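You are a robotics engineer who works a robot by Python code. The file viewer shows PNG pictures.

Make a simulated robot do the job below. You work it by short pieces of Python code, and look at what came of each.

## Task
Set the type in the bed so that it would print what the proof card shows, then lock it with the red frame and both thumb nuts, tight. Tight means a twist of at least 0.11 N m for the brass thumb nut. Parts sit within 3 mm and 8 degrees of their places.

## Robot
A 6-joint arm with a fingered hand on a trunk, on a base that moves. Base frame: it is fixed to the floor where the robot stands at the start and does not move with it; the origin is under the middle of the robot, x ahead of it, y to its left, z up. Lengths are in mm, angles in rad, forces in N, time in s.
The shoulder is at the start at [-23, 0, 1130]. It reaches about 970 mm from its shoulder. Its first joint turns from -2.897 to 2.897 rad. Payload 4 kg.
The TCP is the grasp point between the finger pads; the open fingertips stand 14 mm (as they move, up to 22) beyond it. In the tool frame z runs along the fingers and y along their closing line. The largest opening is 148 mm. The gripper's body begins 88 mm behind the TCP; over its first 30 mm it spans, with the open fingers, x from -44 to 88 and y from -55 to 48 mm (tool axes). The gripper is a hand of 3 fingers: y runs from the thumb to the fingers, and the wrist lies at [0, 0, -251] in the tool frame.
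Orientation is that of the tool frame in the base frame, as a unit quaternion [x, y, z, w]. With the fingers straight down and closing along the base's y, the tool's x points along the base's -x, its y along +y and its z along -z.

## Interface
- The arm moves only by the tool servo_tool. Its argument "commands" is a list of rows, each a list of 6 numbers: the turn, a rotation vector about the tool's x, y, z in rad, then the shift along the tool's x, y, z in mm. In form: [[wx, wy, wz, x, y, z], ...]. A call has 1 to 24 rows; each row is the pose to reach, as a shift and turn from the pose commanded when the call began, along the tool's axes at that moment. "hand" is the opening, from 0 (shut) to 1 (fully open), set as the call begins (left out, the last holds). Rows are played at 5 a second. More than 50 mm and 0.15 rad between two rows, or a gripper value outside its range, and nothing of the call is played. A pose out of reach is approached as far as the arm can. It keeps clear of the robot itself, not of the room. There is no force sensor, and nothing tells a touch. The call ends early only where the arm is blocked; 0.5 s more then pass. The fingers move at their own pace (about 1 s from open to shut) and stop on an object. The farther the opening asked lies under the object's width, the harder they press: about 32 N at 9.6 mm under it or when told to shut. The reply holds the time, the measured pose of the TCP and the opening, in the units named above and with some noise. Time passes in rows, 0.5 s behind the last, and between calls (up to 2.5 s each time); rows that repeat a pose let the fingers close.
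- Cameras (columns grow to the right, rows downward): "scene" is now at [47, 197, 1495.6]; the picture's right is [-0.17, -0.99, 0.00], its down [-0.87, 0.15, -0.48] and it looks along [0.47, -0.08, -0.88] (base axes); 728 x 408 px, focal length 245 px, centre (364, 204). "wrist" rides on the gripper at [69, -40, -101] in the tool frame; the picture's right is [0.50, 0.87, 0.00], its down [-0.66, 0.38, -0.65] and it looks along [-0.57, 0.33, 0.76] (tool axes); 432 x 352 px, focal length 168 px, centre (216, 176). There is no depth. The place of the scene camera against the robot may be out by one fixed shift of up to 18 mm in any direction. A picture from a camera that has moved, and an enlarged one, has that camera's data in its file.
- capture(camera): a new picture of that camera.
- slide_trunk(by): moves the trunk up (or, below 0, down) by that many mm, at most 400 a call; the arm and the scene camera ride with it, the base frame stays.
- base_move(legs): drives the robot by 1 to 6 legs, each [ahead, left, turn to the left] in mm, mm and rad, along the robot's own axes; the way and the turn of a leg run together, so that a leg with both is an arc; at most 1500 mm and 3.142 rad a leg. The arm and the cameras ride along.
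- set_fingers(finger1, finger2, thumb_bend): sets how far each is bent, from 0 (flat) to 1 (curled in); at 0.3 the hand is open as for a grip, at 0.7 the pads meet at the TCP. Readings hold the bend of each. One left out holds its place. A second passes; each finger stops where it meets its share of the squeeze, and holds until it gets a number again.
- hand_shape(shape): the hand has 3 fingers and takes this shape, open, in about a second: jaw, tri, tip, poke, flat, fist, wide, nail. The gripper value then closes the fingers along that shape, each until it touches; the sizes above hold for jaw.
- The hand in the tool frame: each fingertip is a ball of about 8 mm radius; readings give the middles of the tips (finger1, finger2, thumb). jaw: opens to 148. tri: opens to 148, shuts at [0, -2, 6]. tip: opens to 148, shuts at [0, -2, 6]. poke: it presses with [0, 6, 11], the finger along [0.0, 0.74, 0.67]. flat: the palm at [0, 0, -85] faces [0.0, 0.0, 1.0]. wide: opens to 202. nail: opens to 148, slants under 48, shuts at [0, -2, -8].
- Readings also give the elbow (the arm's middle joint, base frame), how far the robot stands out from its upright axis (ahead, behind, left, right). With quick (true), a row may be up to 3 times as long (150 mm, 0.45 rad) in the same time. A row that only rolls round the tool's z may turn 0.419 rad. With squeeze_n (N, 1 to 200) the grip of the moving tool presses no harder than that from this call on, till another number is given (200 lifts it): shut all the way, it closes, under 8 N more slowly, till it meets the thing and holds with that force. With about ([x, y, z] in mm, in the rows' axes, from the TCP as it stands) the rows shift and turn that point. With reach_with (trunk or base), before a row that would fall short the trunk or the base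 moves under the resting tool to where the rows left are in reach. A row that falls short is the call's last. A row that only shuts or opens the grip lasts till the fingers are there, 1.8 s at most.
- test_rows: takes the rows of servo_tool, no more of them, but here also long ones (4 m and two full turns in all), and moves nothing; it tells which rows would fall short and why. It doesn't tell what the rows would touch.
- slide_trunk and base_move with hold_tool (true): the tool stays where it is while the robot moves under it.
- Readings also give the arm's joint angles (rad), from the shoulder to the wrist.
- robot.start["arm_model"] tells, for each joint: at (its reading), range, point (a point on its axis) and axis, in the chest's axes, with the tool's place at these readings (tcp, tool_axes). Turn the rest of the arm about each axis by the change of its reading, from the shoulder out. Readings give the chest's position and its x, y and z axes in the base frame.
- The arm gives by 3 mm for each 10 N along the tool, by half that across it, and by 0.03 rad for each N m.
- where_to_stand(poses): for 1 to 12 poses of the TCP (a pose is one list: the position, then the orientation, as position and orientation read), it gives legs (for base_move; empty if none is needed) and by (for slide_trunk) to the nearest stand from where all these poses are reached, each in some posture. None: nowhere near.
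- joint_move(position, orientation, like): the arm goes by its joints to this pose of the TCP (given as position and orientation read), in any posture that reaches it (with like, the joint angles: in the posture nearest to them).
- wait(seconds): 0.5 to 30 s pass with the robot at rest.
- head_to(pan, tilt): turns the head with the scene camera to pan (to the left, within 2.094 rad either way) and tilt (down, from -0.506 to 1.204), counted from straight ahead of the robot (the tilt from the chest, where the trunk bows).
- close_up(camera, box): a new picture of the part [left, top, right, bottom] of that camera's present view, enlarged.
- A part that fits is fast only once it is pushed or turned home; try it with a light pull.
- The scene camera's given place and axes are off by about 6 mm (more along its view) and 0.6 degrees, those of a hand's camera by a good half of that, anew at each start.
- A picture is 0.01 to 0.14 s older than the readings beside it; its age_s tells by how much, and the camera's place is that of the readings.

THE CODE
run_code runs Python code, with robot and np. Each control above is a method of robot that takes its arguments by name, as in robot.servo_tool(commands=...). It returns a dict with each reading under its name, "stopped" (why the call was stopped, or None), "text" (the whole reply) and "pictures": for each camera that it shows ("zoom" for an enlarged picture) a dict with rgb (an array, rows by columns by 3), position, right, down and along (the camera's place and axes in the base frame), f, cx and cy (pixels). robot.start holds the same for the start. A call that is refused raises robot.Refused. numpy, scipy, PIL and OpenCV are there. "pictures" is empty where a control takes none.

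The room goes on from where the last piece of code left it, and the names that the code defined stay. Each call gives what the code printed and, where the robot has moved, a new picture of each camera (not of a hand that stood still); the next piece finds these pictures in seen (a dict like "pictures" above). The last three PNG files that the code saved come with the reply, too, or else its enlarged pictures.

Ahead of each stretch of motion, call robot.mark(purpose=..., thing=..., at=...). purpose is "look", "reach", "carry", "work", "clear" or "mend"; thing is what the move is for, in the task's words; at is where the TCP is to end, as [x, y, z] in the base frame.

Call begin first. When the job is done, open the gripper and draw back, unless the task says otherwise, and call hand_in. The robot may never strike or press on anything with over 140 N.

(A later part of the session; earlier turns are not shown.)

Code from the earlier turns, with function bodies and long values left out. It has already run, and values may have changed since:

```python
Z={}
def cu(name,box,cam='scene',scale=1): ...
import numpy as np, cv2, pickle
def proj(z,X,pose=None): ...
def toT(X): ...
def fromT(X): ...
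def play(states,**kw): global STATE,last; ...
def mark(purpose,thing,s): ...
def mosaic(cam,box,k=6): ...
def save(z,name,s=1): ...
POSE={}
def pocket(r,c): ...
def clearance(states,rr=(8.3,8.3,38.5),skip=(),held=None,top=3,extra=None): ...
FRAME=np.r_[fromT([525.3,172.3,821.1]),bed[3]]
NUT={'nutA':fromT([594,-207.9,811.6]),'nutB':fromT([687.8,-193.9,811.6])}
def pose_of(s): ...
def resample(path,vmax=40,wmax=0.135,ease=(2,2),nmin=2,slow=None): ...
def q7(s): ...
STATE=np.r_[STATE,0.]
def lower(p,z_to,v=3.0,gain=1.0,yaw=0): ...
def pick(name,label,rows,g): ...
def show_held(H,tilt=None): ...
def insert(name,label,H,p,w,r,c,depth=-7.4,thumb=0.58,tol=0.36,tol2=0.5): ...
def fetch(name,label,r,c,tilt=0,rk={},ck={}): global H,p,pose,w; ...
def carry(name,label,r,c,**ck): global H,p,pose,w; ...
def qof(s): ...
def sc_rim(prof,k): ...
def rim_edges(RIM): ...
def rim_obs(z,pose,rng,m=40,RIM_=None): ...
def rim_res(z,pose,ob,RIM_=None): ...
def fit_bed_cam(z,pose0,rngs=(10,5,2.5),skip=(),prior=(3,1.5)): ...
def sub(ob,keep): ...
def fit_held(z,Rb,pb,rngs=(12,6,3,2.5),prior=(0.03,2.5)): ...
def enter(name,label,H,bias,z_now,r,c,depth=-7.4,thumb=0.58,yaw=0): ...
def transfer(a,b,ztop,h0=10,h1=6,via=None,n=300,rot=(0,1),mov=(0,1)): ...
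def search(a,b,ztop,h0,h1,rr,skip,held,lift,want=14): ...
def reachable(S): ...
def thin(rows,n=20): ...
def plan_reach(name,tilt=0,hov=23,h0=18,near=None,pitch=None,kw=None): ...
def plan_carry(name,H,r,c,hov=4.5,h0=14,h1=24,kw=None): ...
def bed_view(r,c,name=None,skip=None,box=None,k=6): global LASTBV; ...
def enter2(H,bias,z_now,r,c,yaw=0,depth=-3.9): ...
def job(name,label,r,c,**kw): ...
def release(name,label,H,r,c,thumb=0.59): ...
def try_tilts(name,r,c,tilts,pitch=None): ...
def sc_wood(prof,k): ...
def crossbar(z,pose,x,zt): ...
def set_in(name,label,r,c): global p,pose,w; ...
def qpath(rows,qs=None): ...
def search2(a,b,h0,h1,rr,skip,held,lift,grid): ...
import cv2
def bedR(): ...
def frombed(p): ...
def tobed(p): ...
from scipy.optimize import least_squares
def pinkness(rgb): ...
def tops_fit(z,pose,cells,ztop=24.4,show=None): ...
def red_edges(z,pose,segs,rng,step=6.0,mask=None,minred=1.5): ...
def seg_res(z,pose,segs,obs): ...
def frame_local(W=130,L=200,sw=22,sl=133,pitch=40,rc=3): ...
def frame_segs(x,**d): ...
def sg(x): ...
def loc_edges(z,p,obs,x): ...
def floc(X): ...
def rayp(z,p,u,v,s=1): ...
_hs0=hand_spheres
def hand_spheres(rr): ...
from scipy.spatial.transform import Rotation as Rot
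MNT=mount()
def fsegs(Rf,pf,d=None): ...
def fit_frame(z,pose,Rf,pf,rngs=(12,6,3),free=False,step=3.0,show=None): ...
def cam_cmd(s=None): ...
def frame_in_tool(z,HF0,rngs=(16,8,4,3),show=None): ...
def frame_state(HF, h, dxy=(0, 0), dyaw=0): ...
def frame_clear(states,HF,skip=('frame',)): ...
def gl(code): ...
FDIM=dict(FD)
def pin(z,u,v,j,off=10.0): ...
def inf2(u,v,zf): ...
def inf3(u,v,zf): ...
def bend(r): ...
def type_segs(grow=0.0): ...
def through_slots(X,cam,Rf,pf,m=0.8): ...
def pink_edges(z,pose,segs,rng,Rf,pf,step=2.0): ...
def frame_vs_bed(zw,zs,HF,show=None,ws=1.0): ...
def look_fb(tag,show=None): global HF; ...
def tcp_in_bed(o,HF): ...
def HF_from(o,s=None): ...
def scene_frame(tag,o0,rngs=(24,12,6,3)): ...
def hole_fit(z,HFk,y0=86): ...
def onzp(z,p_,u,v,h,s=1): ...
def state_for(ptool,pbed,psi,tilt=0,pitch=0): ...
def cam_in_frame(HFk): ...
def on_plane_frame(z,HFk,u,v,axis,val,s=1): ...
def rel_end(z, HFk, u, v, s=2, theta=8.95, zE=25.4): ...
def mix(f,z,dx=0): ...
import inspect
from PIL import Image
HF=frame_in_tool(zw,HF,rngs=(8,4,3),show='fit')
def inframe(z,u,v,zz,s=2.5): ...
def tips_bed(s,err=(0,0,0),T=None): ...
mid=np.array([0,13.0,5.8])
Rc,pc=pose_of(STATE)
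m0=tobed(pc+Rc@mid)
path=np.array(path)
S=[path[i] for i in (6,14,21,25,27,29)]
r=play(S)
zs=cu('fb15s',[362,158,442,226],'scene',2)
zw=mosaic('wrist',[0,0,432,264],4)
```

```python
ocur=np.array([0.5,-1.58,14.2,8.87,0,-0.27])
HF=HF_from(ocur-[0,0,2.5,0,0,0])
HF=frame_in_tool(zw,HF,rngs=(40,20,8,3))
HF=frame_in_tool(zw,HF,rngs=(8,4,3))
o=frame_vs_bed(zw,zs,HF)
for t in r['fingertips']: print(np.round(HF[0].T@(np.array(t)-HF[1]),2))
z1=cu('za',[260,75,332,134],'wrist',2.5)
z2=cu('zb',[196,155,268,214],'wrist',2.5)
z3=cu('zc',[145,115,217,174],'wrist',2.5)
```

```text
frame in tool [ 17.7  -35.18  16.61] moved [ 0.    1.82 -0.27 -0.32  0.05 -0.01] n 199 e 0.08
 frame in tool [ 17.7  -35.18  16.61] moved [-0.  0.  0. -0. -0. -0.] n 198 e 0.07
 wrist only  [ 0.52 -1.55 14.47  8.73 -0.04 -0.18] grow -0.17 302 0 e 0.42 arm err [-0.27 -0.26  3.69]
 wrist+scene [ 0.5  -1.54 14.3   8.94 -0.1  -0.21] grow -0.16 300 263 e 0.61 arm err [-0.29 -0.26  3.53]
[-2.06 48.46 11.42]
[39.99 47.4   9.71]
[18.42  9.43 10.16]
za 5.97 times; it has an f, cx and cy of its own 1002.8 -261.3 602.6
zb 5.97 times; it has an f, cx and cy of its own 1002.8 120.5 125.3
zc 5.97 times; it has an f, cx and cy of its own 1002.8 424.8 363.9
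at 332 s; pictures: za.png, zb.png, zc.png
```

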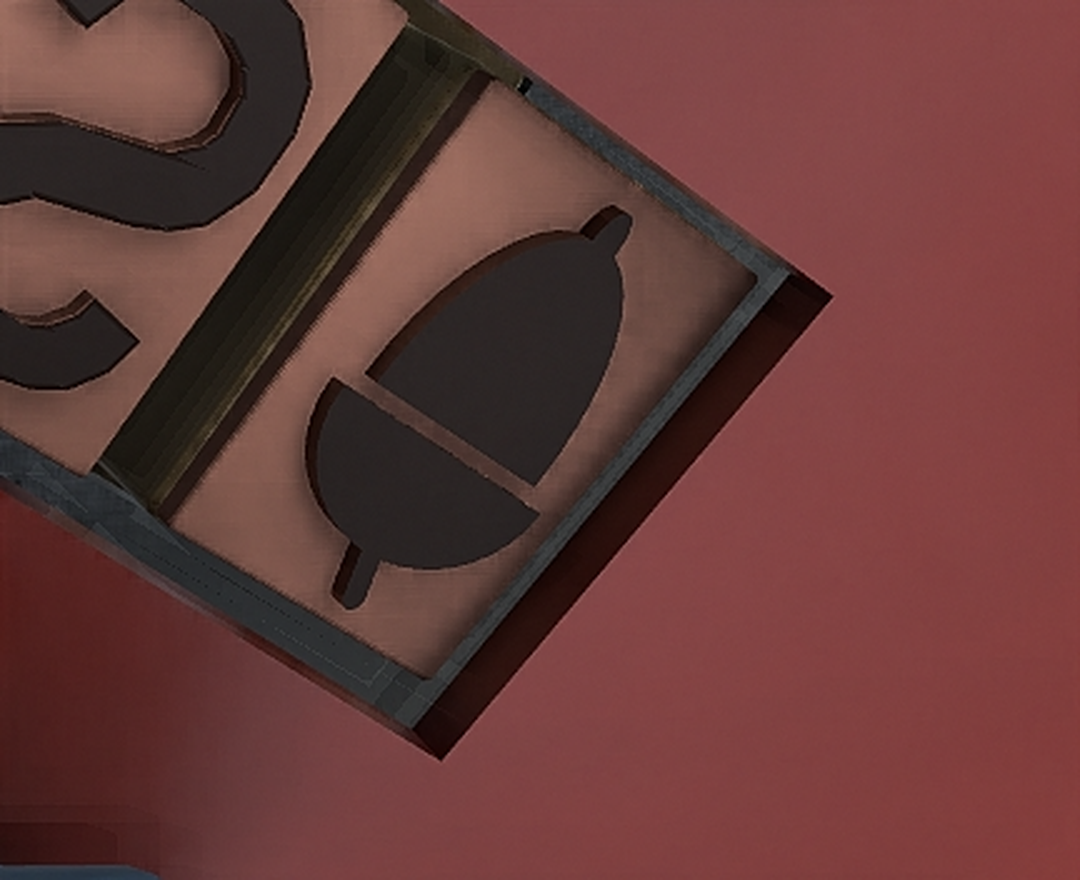

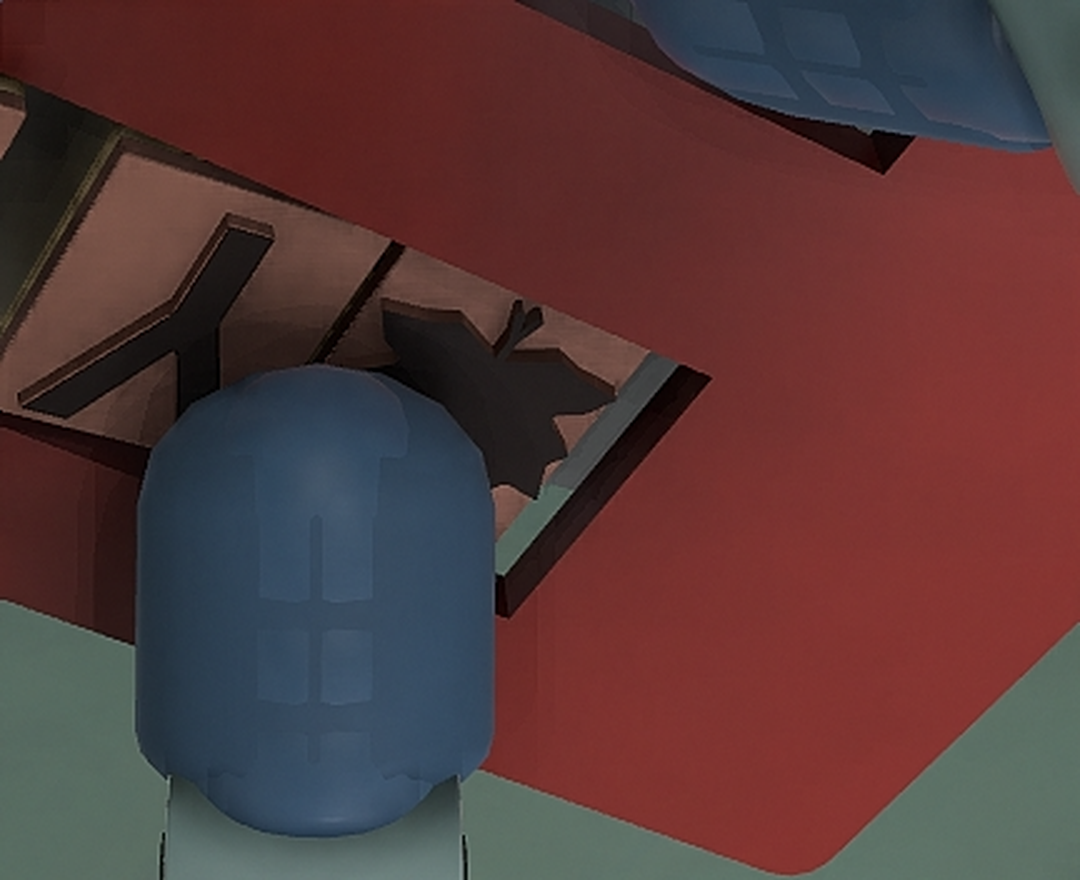

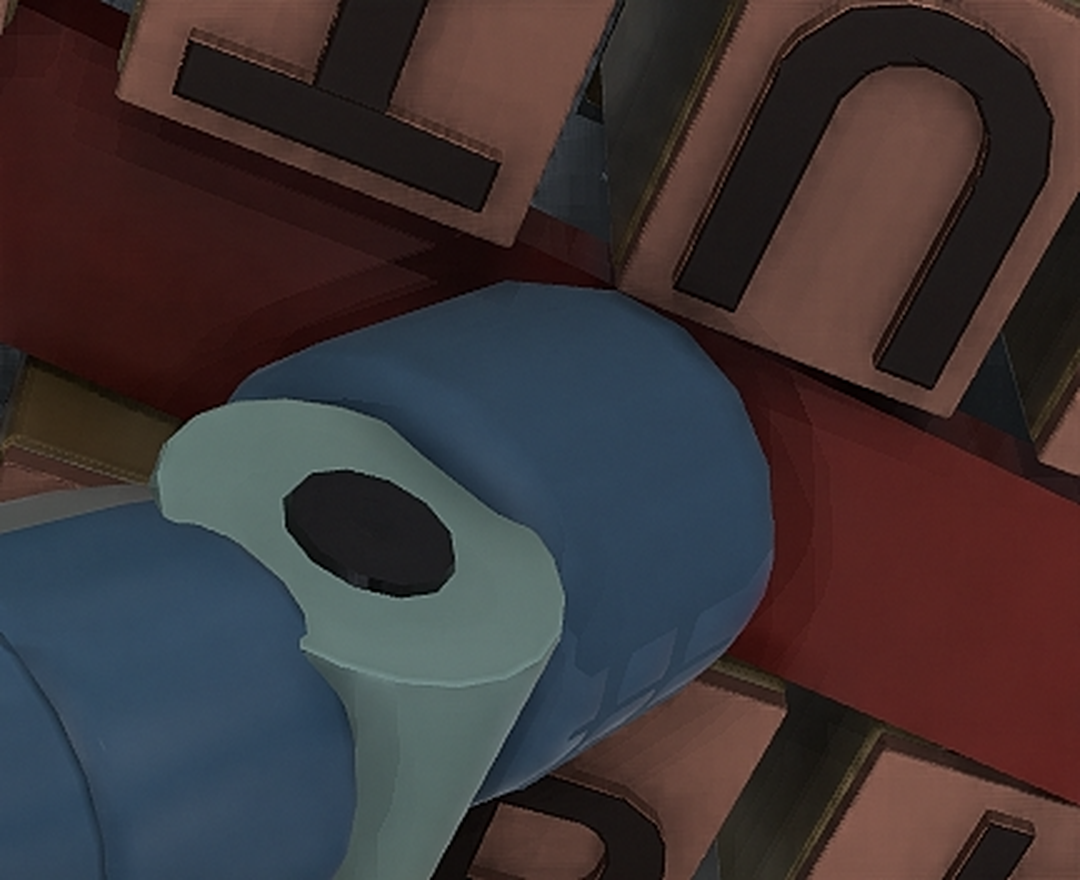

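```python
path=[]
for f in (0.4,0.75,1.0):
    pitch=-9-4.5*f; psi=-92.33+0.8*f
    path.append(state_for(mid,m0+[0.3*f,-np.radians(17)*9.0-0.3*f,-0.5-0.5*f],psi,3,pitch))
print(np.round(path,1))
mark('work','red frame',path[-1])
r=play(path)
print(r['position'],r['fingertips'])
zs=cu('fb16s',[362,158,442,226],'scene',2)
zw=mosaic('wrist',[0,0,432,264],4); Z['fb16']=zw; save(zw,'fb16')
```

```text
[[433.5 -90.6 855.8 -92.    3.  -10.8]
 [433.6 -90.8 855.2 -91.7   3.  -12.4]
 [433.8 -90.9 854.8 -91.5   3.  -13.5]]
[439.9, 58.4, 858.9] [[21.5, 13.3, 5.7], [-22.0, 13.5, 6.6], [0.0, -25.2, 5.7]]
fb16s 6.00 times; it has an f, cx and cy of its own 1472.5 136.0 276.0
at 333 s; pictures: scene, wrist, fb16s.png, fb16.png
```

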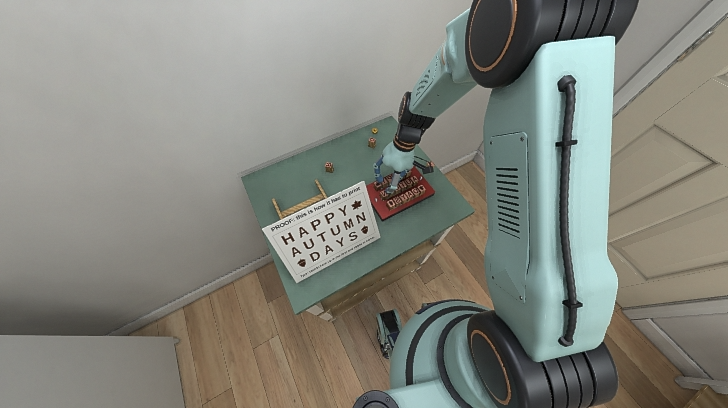

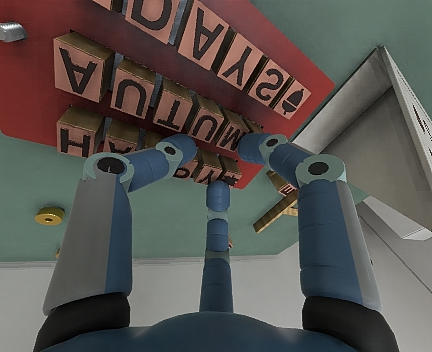

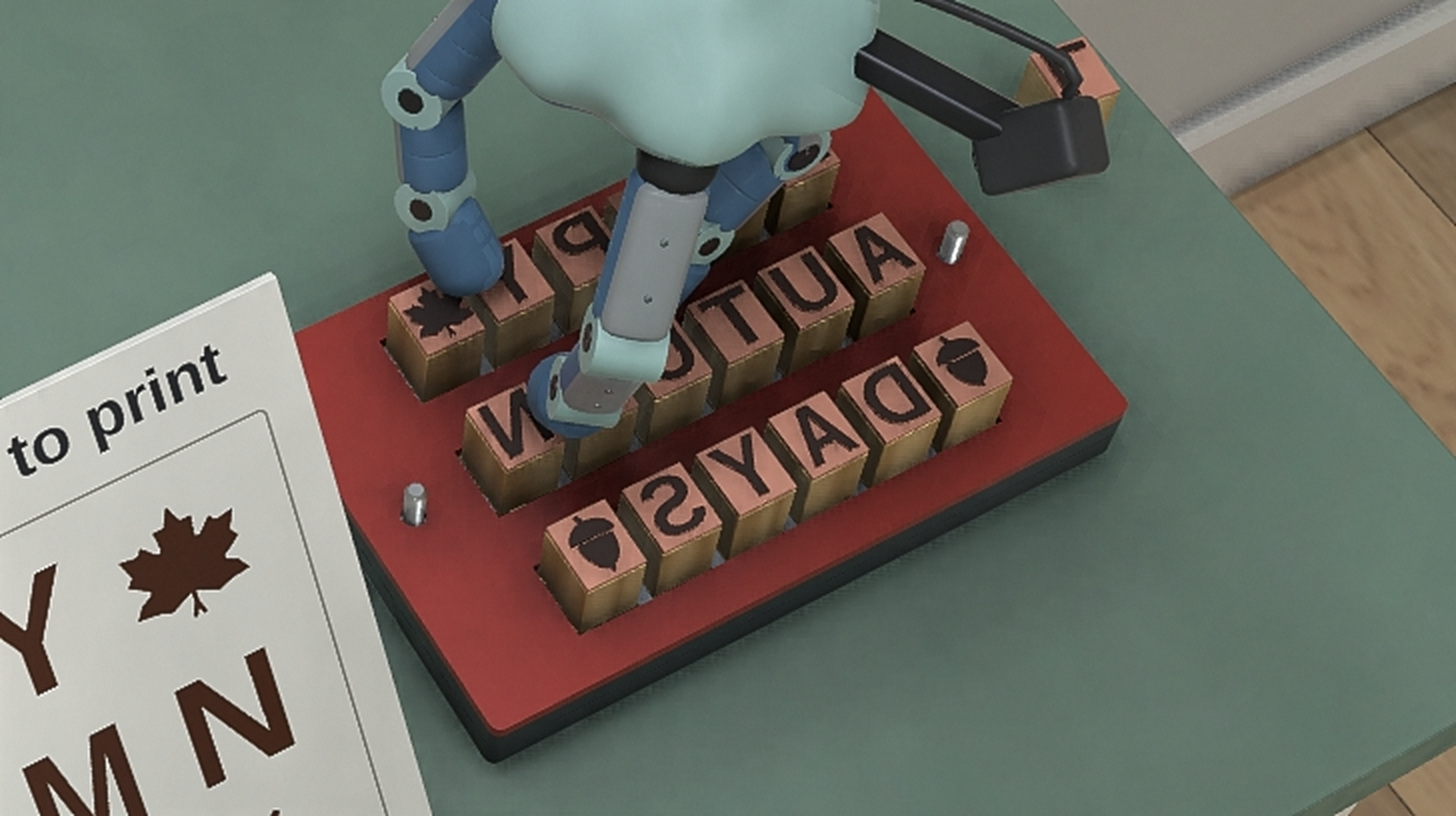

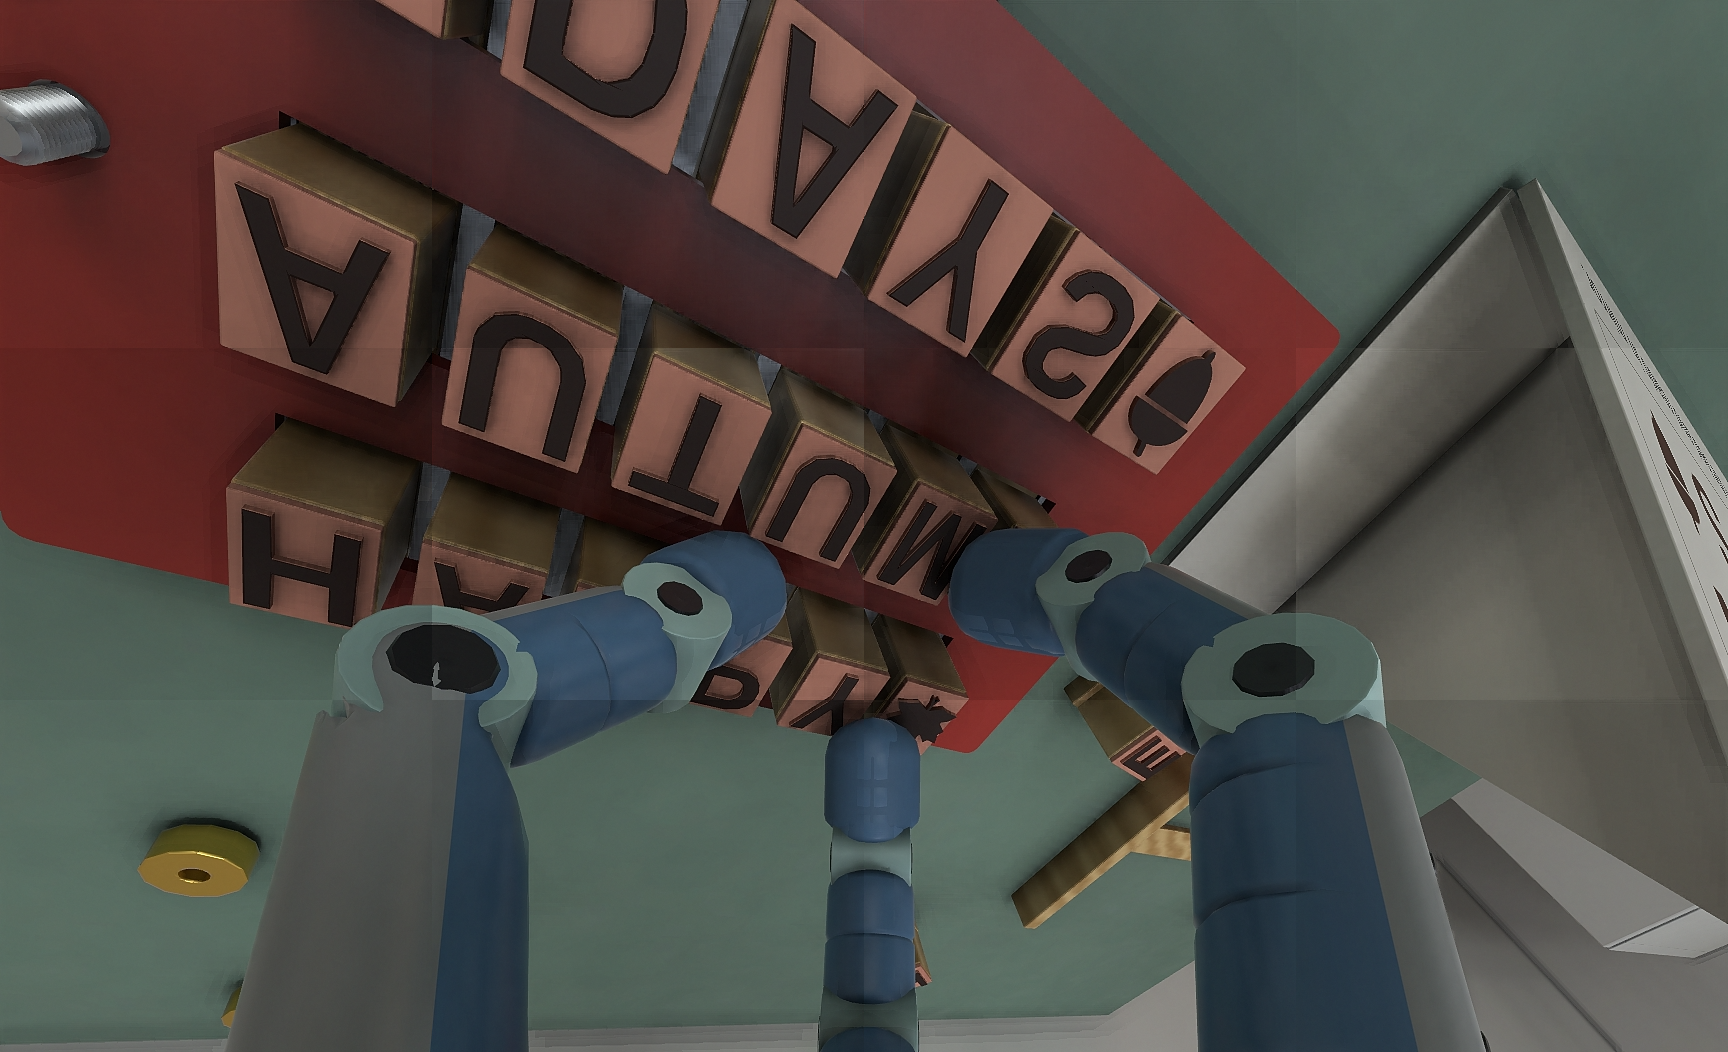

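```python
o=scene_frame('fb16s',np.array([0,0,0,0,0,0.]))
FRAME=[*toT(frombed([0,0,4]))[:2],823.7,FRAME[3]]
zn=cu('nutA_w',[20,185,92,244],'wrist',2.5)
zt=cu('tip2',[185,170,257,229],'wrist',2.5)
save(Z['nutB_side'],'nbs',2); 
print(NUT, POSE.keys() if isinstance(POSE,dict) else POSE)
np.set_printoptions(suppress=True,linewidth=160)
print(np.round(hand_spheres((19,19,19)),1))
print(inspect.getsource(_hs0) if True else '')
```

```text
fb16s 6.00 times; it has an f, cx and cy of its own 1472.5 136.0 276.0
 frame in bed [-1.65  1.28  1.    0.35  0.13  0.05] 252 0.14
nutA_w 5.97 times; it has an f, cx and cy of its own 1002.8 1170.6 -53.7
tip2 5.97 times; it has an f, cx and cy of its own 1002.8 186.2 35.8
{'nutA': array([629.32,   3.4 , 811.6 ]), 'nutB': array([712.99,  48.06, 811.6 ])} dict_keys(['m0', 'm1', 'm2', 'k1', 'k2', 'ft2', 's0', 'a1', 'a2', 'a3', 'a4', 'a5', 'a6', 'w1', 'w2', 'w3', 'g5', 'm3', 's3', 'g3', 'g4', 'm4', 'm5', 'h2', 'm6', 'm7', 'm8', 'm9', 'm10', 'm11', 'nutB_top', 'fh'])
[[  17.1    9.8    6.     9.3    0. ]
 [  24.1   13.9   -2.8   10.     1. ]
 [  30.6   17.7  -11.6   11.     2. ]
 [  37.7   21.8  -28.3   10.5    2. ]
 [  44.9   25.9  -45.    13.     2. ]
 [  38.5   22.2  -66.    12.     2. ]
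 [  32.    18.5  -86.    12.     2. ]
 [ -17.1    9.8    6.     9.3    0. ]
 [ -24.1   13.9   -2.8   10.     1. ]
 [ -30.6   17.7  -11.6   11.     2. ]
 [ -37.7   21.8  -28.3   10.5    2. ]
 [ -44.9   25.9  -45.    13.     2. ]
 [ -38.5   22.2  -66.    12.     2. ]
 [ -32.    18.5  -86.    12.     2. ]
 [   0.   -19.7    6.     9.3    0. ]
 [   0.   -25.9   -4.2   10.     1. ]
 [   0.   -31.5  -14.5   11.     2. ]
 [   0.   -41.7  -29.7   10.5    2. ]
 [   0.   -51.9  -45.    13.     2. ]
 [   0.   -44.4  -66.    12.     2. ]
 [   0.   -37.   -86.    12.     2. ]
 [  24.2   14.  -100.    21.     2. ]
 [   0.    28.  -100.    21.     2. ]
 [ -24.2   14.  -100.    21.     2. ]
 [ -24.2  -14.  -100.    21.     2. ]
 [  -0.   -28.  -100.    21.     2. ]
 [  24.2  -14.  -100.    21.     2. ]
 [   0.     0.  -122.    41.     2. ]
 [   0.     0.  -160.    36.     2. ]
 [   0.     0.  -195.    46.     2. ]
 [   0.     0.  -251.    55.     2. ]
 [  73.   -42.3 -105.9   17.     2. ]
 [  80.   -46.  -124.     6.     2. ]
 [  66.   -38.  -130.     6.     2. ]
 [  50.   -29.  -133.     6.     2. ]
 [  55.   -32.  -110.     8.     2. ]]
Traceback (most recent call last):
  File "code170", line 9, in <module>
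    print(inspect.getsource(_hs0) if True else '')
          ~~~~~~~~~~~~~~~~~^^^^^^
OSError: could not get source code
at 333 s; pictures: nutA_w.png, tip2.png, nbs.png
```

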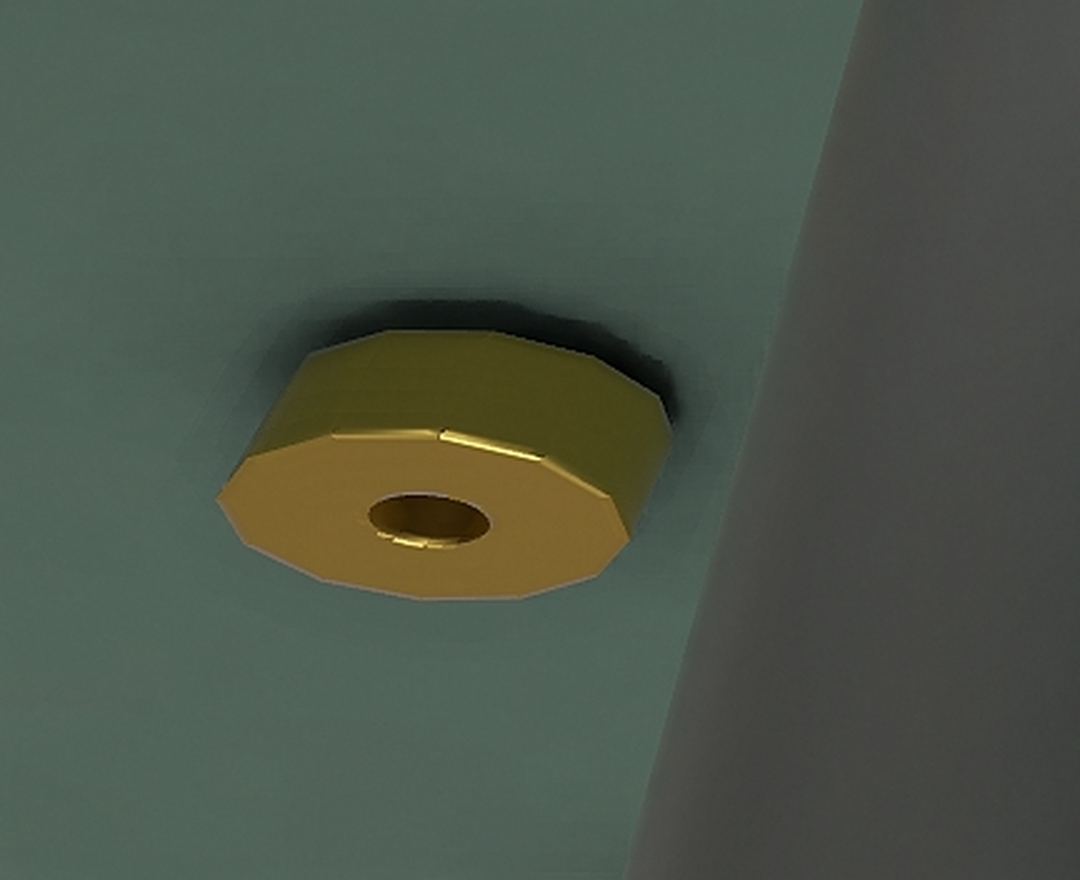

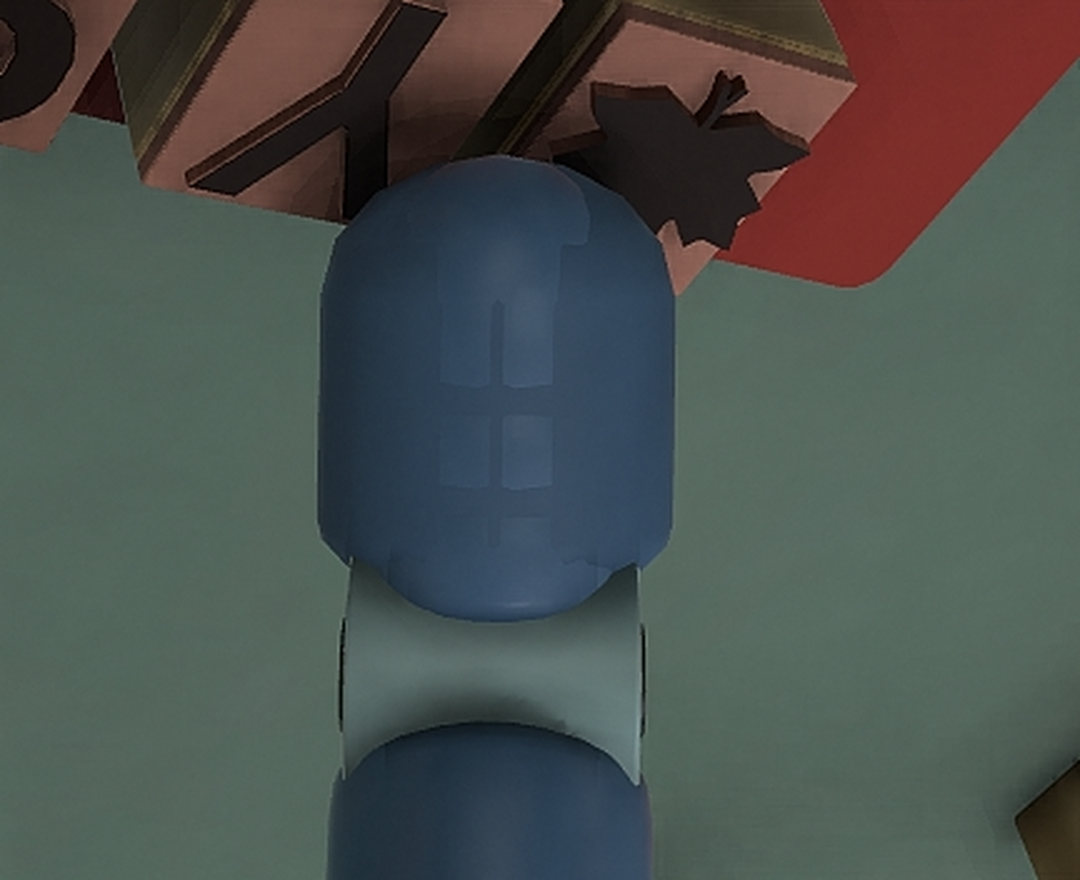

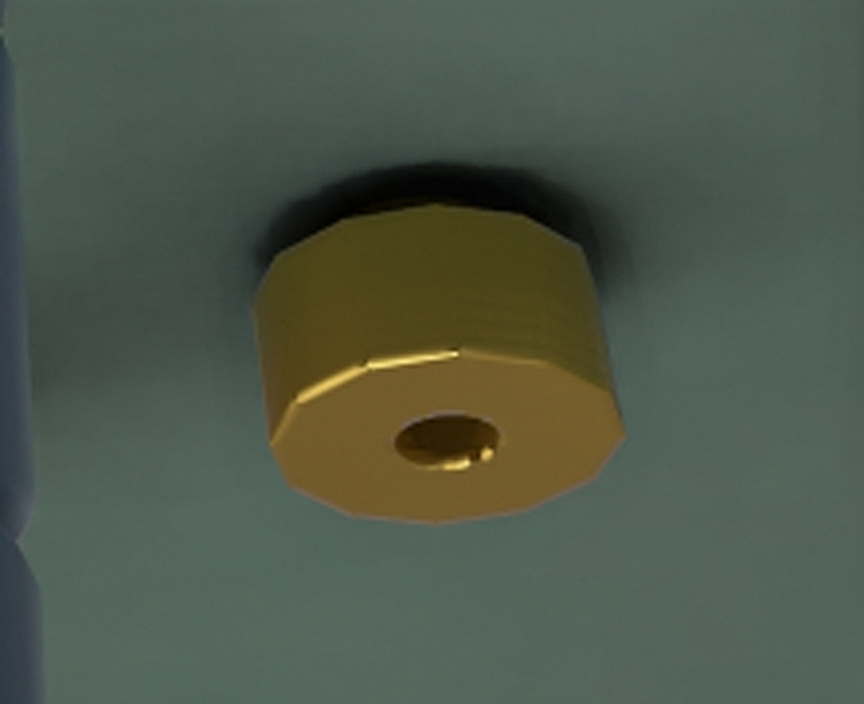

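```python
zw=Z['fb16']
HF=HF_from(np.array([0,0,-3.5,0,0,0.]))
HF=frame_in_tool(zw,HF,rngs=(30,14,6,3))
HF=frame_in_tool(zw,HF,rngs=(8,4,3),show='fit')
o=frame_vs_bed(zw,Z['fb16s'],HF,show='fvb')
```

```text
frame in tool [ 19.66 -36.19  28.33] moved [-1.14  1.79 -0.71 -0.18  0.26  0.13] n 98 e 0.05
 frame in tool [ 19.66 -36.2   28.33] moved [ 0.   -0.01  0.    0.    0.   -0.  ] n 99 e 0.06
 wrist only  [-0.38  0.55 -0.94 -0.1   0.24  0.35] grow -0.18 311 0 e 0.56 arm err [ 0.41 -0.85  3.86]
 wrist+scene [-0.36  0.55 -0.98 -0.04  0.07  0.28] grow -0.19 303 189 e 0.74 arm err [ 0.42 -0.85  3.83]
at 333 s; pictures: fit.png, fvb.png
```

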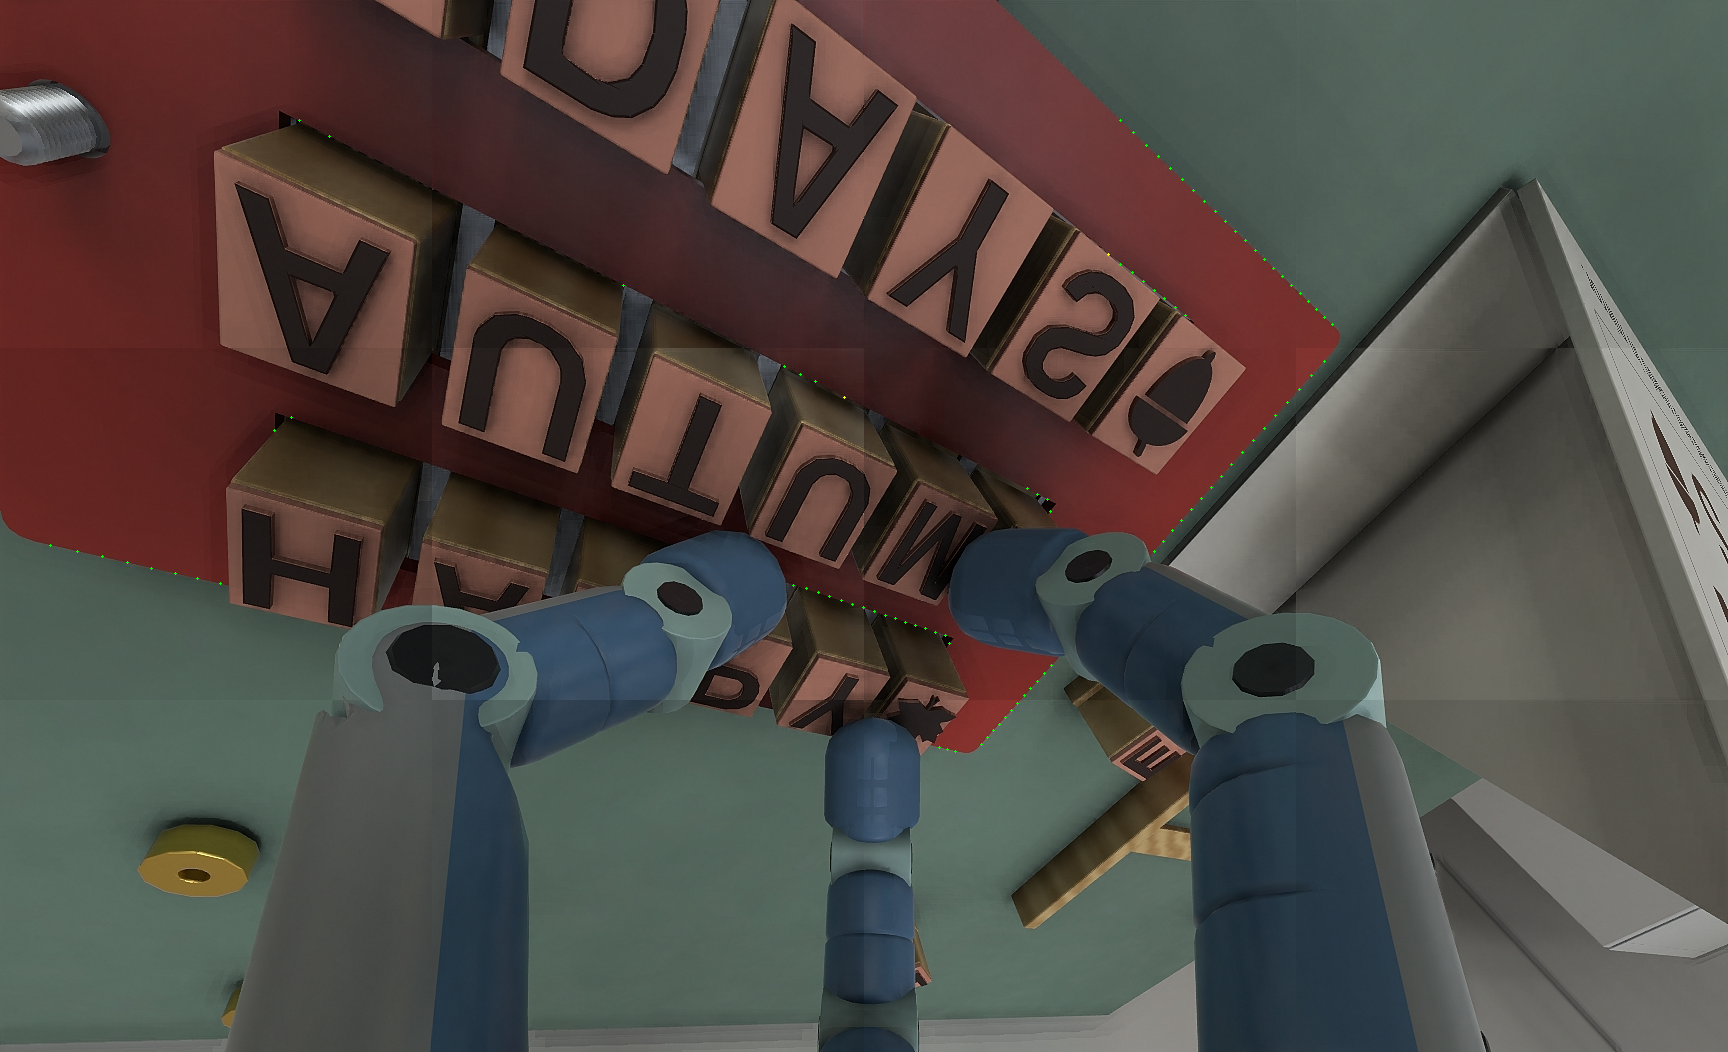

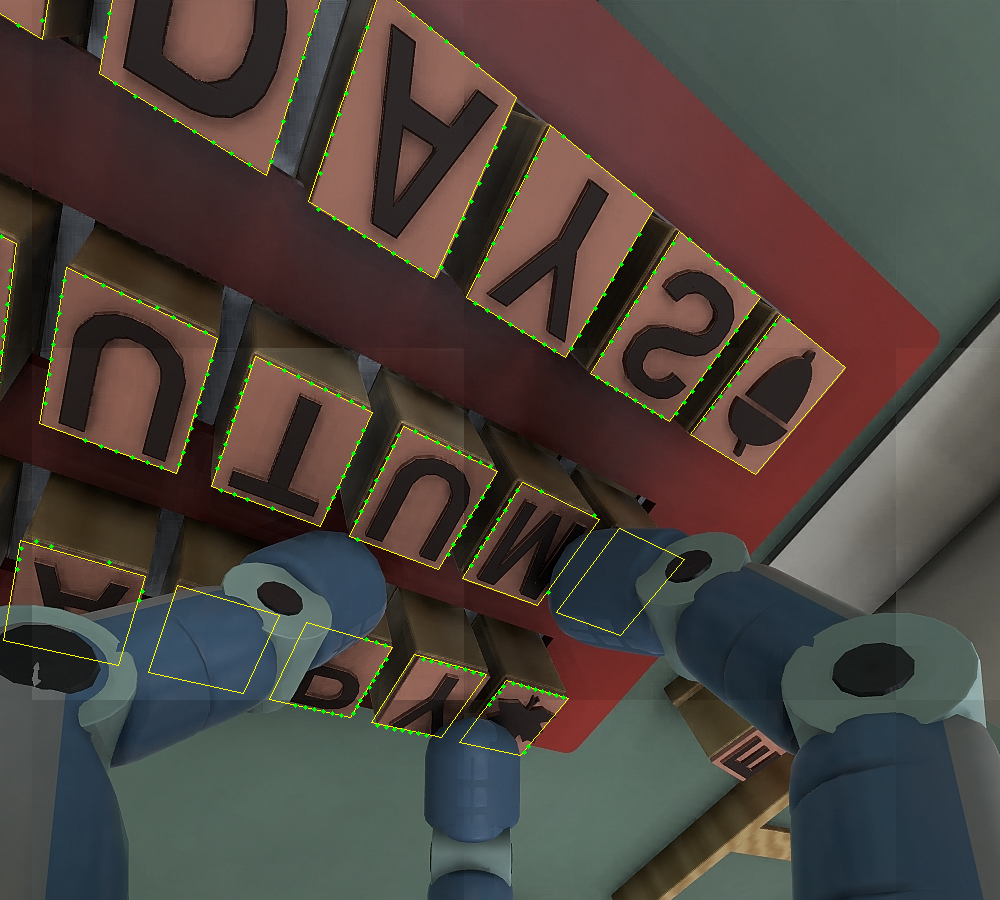

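```python
FO=np.array([-0.36,0.55,4.02,-0.05,0.1,0.3])
def cam_from_frame(HFk):
    Rf=bedR()@Rot.from_rotvec(np.radians(FO[3:6])).as_matrix(); pf=frombed(FO[:3]); C=cam_in_frame(HFk)
    return Rf@C[0],pf+Rf@C[1]
cp=cam_from_frame(HF); POSE['nutA_w']=cp
top=np.array([(217,498),(247,459),(332,432),(441,429),(544,456),(613,498),(630,540),(598,577),(521,599),(421,599),(322,581),(245,543)])/2.5
bot={1:(309,353),2:(389,331),3:(493,331),4:(593,355),5:(659,395),6:(674,436)}
def nutpts(x):
    a=x[3]+np.radians(30)*np.arange(12)*sg
    P=np.c_[x[0]+x[2]*np.cos(a),x[1]+x[2]*np.sin(a),np.full(12,x[4])]
    return P
best=[]
for sg in (1,-1):
  for a0 in np.radians([0,90,180,270]):
    def res(x):
        P=nutpts(x); e=(proj(zn,P,cp)-top).ravel()
        for k,v in bot.items(): e=np.r_[e,(proj(zn,P[k:k+1]-[0,0,x[5]],cp)[0]-np.array(v)/2.5)]
        return np.r_[e,(x[4]-811.5)*3]
    s=least_squares(res,[629,3,11,a0,811.5,9]); best.append((s.cost,sg,s.x))
best.sort(key=lambda t:t[0]); print(best[0], toT(np.r_[best[0][2][:2],811.5]))
for u,v in [(368,515),(493,524)]:
    print(onzp(zn,cp,u,v,811.5,2.5) if True else '')
```

```text
(np.float64(6.240244990030121), -1, array([628.81,   4.14,  11.47,  -1.31, 811.5 ,   8.88])) [ 593.77 -207.04  811.5 ]
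[629.85   0.8  811.5 ]
[627.65   7.37 811.5 ]
at 333 s; pictures: none, as the robot has not moved
```

```python
zt=mosaic('wrist',[140,120,300,235],6)
im=zt['rgb'].copy()
camT=(MNT[0],MNT[1])
def draw_ball(im,z,c,rad,col):
    c=np.array(c,float); d=c-camT[1]; L=np.linalg.norm(d); d/=L
    a=np.cross(d,[0,0,1.]); a/=np.linalg.norm(a); b=np.cross(d,a)
    t=np.linspace(0,2*np.pi,60); rr=rad*np.sqrt(1-(rad/L)**2)
    P=c-d*rad**2/L+rr*(np.cos(t)[:,None]*a+np.sin(t)[:,None]*b)
    cv2.polylines(im,[np.round(proj(z,P,camT)).astype(np.int32)],True,col,1)
    q=proj(z,c[None],camT)[0]; cv2.circle(im,(int(q[0]),int(q[1])),2,col,-1)
for c in ([21.5,13.0,5.8],[-21.5,13.0,5.8],[0,-25.2,5.7]):
    draw_ball(im,zt,c,8,(255,255,0)); draw_ball(im,zt,c,10,(0,255,0))
Image.fromarray(im).resize((int(im.shape[1]*1.7),int(im.shape[0]*1.7)),Image.LANCZOS).save('tips.png')
print(MNT)
```

```text
(array([[ 0.5 , -0.65, -0.57],
       [ 0.86,  0.38,  0.32],
       [ 0.01, -0.66,  0.76]]), array([ 66.39, -38.91, -94.8 ]))
at 333 s; pictures: tips.png
```

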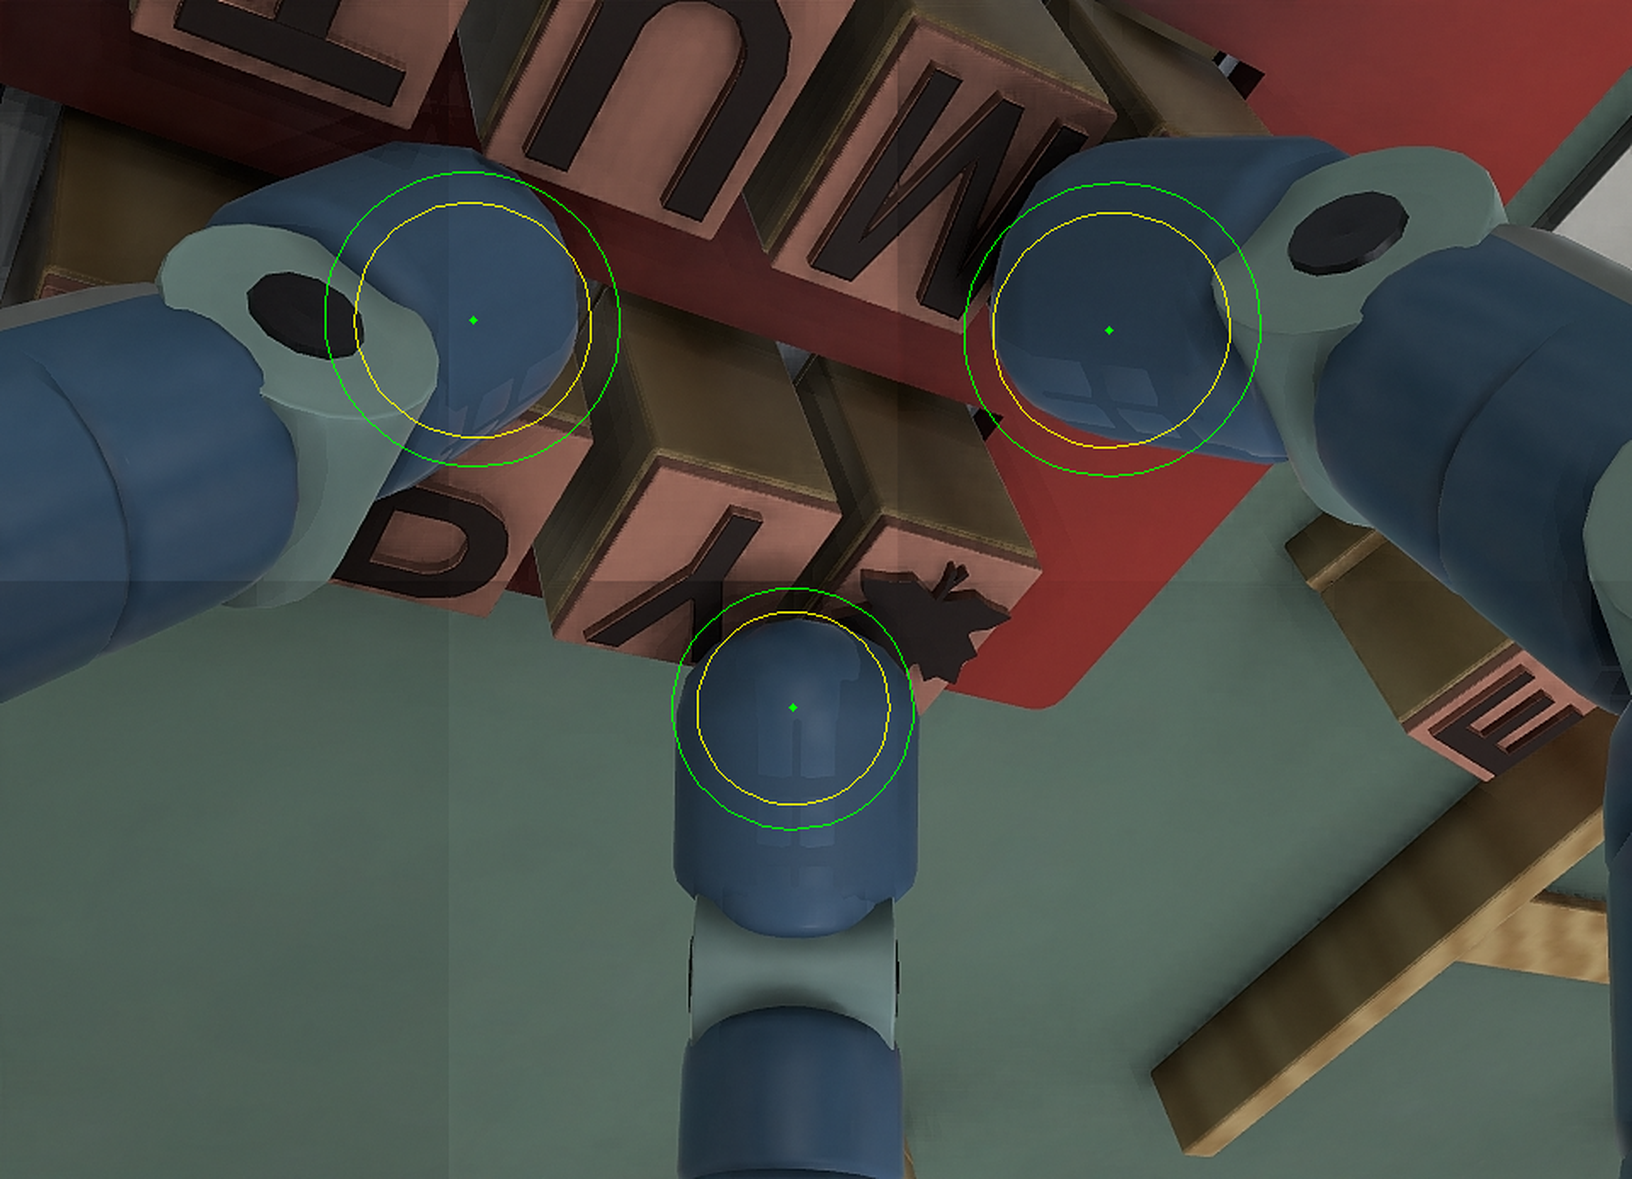

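```python
nA=np.array([593.9,-207.4]); 
gA=np.array([nA[0]-0.15,nA[1]-0.75,816.4,-80,0,0])
print(STATE,FRAME)
path=transfer(STATE,gA,ztop=888,h0=20,h1=18,rot=(0.05,0.8))
S=resample(path,vmax=42,wmax=0.12,ease=(2,3))
print(np.round(S,1))
print(clearance(path[::4][6:],rr=(28.5,28.5,28.5),top=6))
print(reachable(gA), q7(gA) )
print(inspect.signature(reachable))
```

```text
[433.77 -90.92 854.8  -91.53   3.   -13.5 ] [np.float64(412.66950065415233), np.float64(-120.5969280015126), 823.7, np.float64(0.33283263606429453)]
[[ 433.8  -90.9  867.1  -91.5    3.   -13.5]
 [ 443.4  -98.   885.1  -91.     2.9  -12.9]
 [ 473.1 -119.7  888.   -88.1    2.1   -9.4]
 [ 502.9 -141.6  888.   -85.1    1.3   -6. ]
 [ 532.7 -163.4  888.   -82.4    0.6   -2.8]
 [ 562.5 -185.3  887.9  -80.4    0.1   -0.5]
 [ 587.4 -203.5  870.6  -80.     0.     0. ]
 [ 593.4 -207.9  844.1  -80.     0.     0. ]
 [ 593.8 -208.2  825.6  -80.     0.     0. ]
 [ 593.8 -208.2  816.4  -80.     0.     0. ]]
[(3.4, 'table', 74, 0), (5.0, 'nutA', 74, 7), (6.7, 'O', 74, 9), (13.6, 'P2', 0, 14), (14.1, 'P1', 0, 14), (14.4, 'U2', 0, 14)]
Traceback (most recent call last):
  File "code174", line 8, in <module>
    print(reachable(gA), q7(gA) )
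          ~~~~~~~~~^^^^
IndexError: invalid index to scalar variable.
at 333 s; pictures: none, as the robot has not moved
```

```python
path=transfer(STATE,gA,ztop=896,h0=30,h1=20,rot=(0.05,0.8))
S=resample(path,vmax=42,wmax=0.12,ease=(2,3))
S=list(S); S.insert(-1,gA+[0,0,3,0,0,0])
print(np.round(S,1))
mark('reach','brass thumb nut',gA)
r=play(S)
print(r['position'],fromT(gA[:3]),r['fingertips'])
zs=cu('nA1s',[362,125,462,226],'scene',1.6)
zt=mosaic('wrist',[140,115,300,230],6); Z['nA1']=zt; save(zt,'nA1',1.4)
```

```text
[[ 433.8  -90.9  867.8  -91.5    3.   -13.5]
 [ 438.2  -94.2  891.4  -91.4    3.   -13.3]
 [ 469.4 -117.   896.   -88.4    2.2   -9.9]
 [ 500.9 -140.1  896.   -85.3    1.4   -6.2]
 [ 532.5 -163.2  896.   -82.4    0.6   -2.8]
 [ 564.  -186.3  895.8  -80.3    0.1   -0.4]
 [ 588.4 -204.2  874.2  -80.     0.     0. ]
 [ 593.5 -208.   845.7  -80.     0.     0. ]
 [ 593.8 -208.2  826.2  -80.     0.     0. ]
 [ 593.8 -208.2  819.4  -80.     0.     0. ]
 [ 593.8 -208.2  816.4  -80.     0.     0. ]]
[629.2, 2.1, 817.0] [629.17   3.09 816.4 ] [[21.5, 13.3, 5.7], [-22.6, 12.8, 6.0], [0.0, -25.2, 5.7]]
nA1s 4.04 times; it has an f, cx and cy of its own 991.4 170.1 319.1
at 336 s; pictures: scene, wrist, nA1s.png, nA1.png
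```

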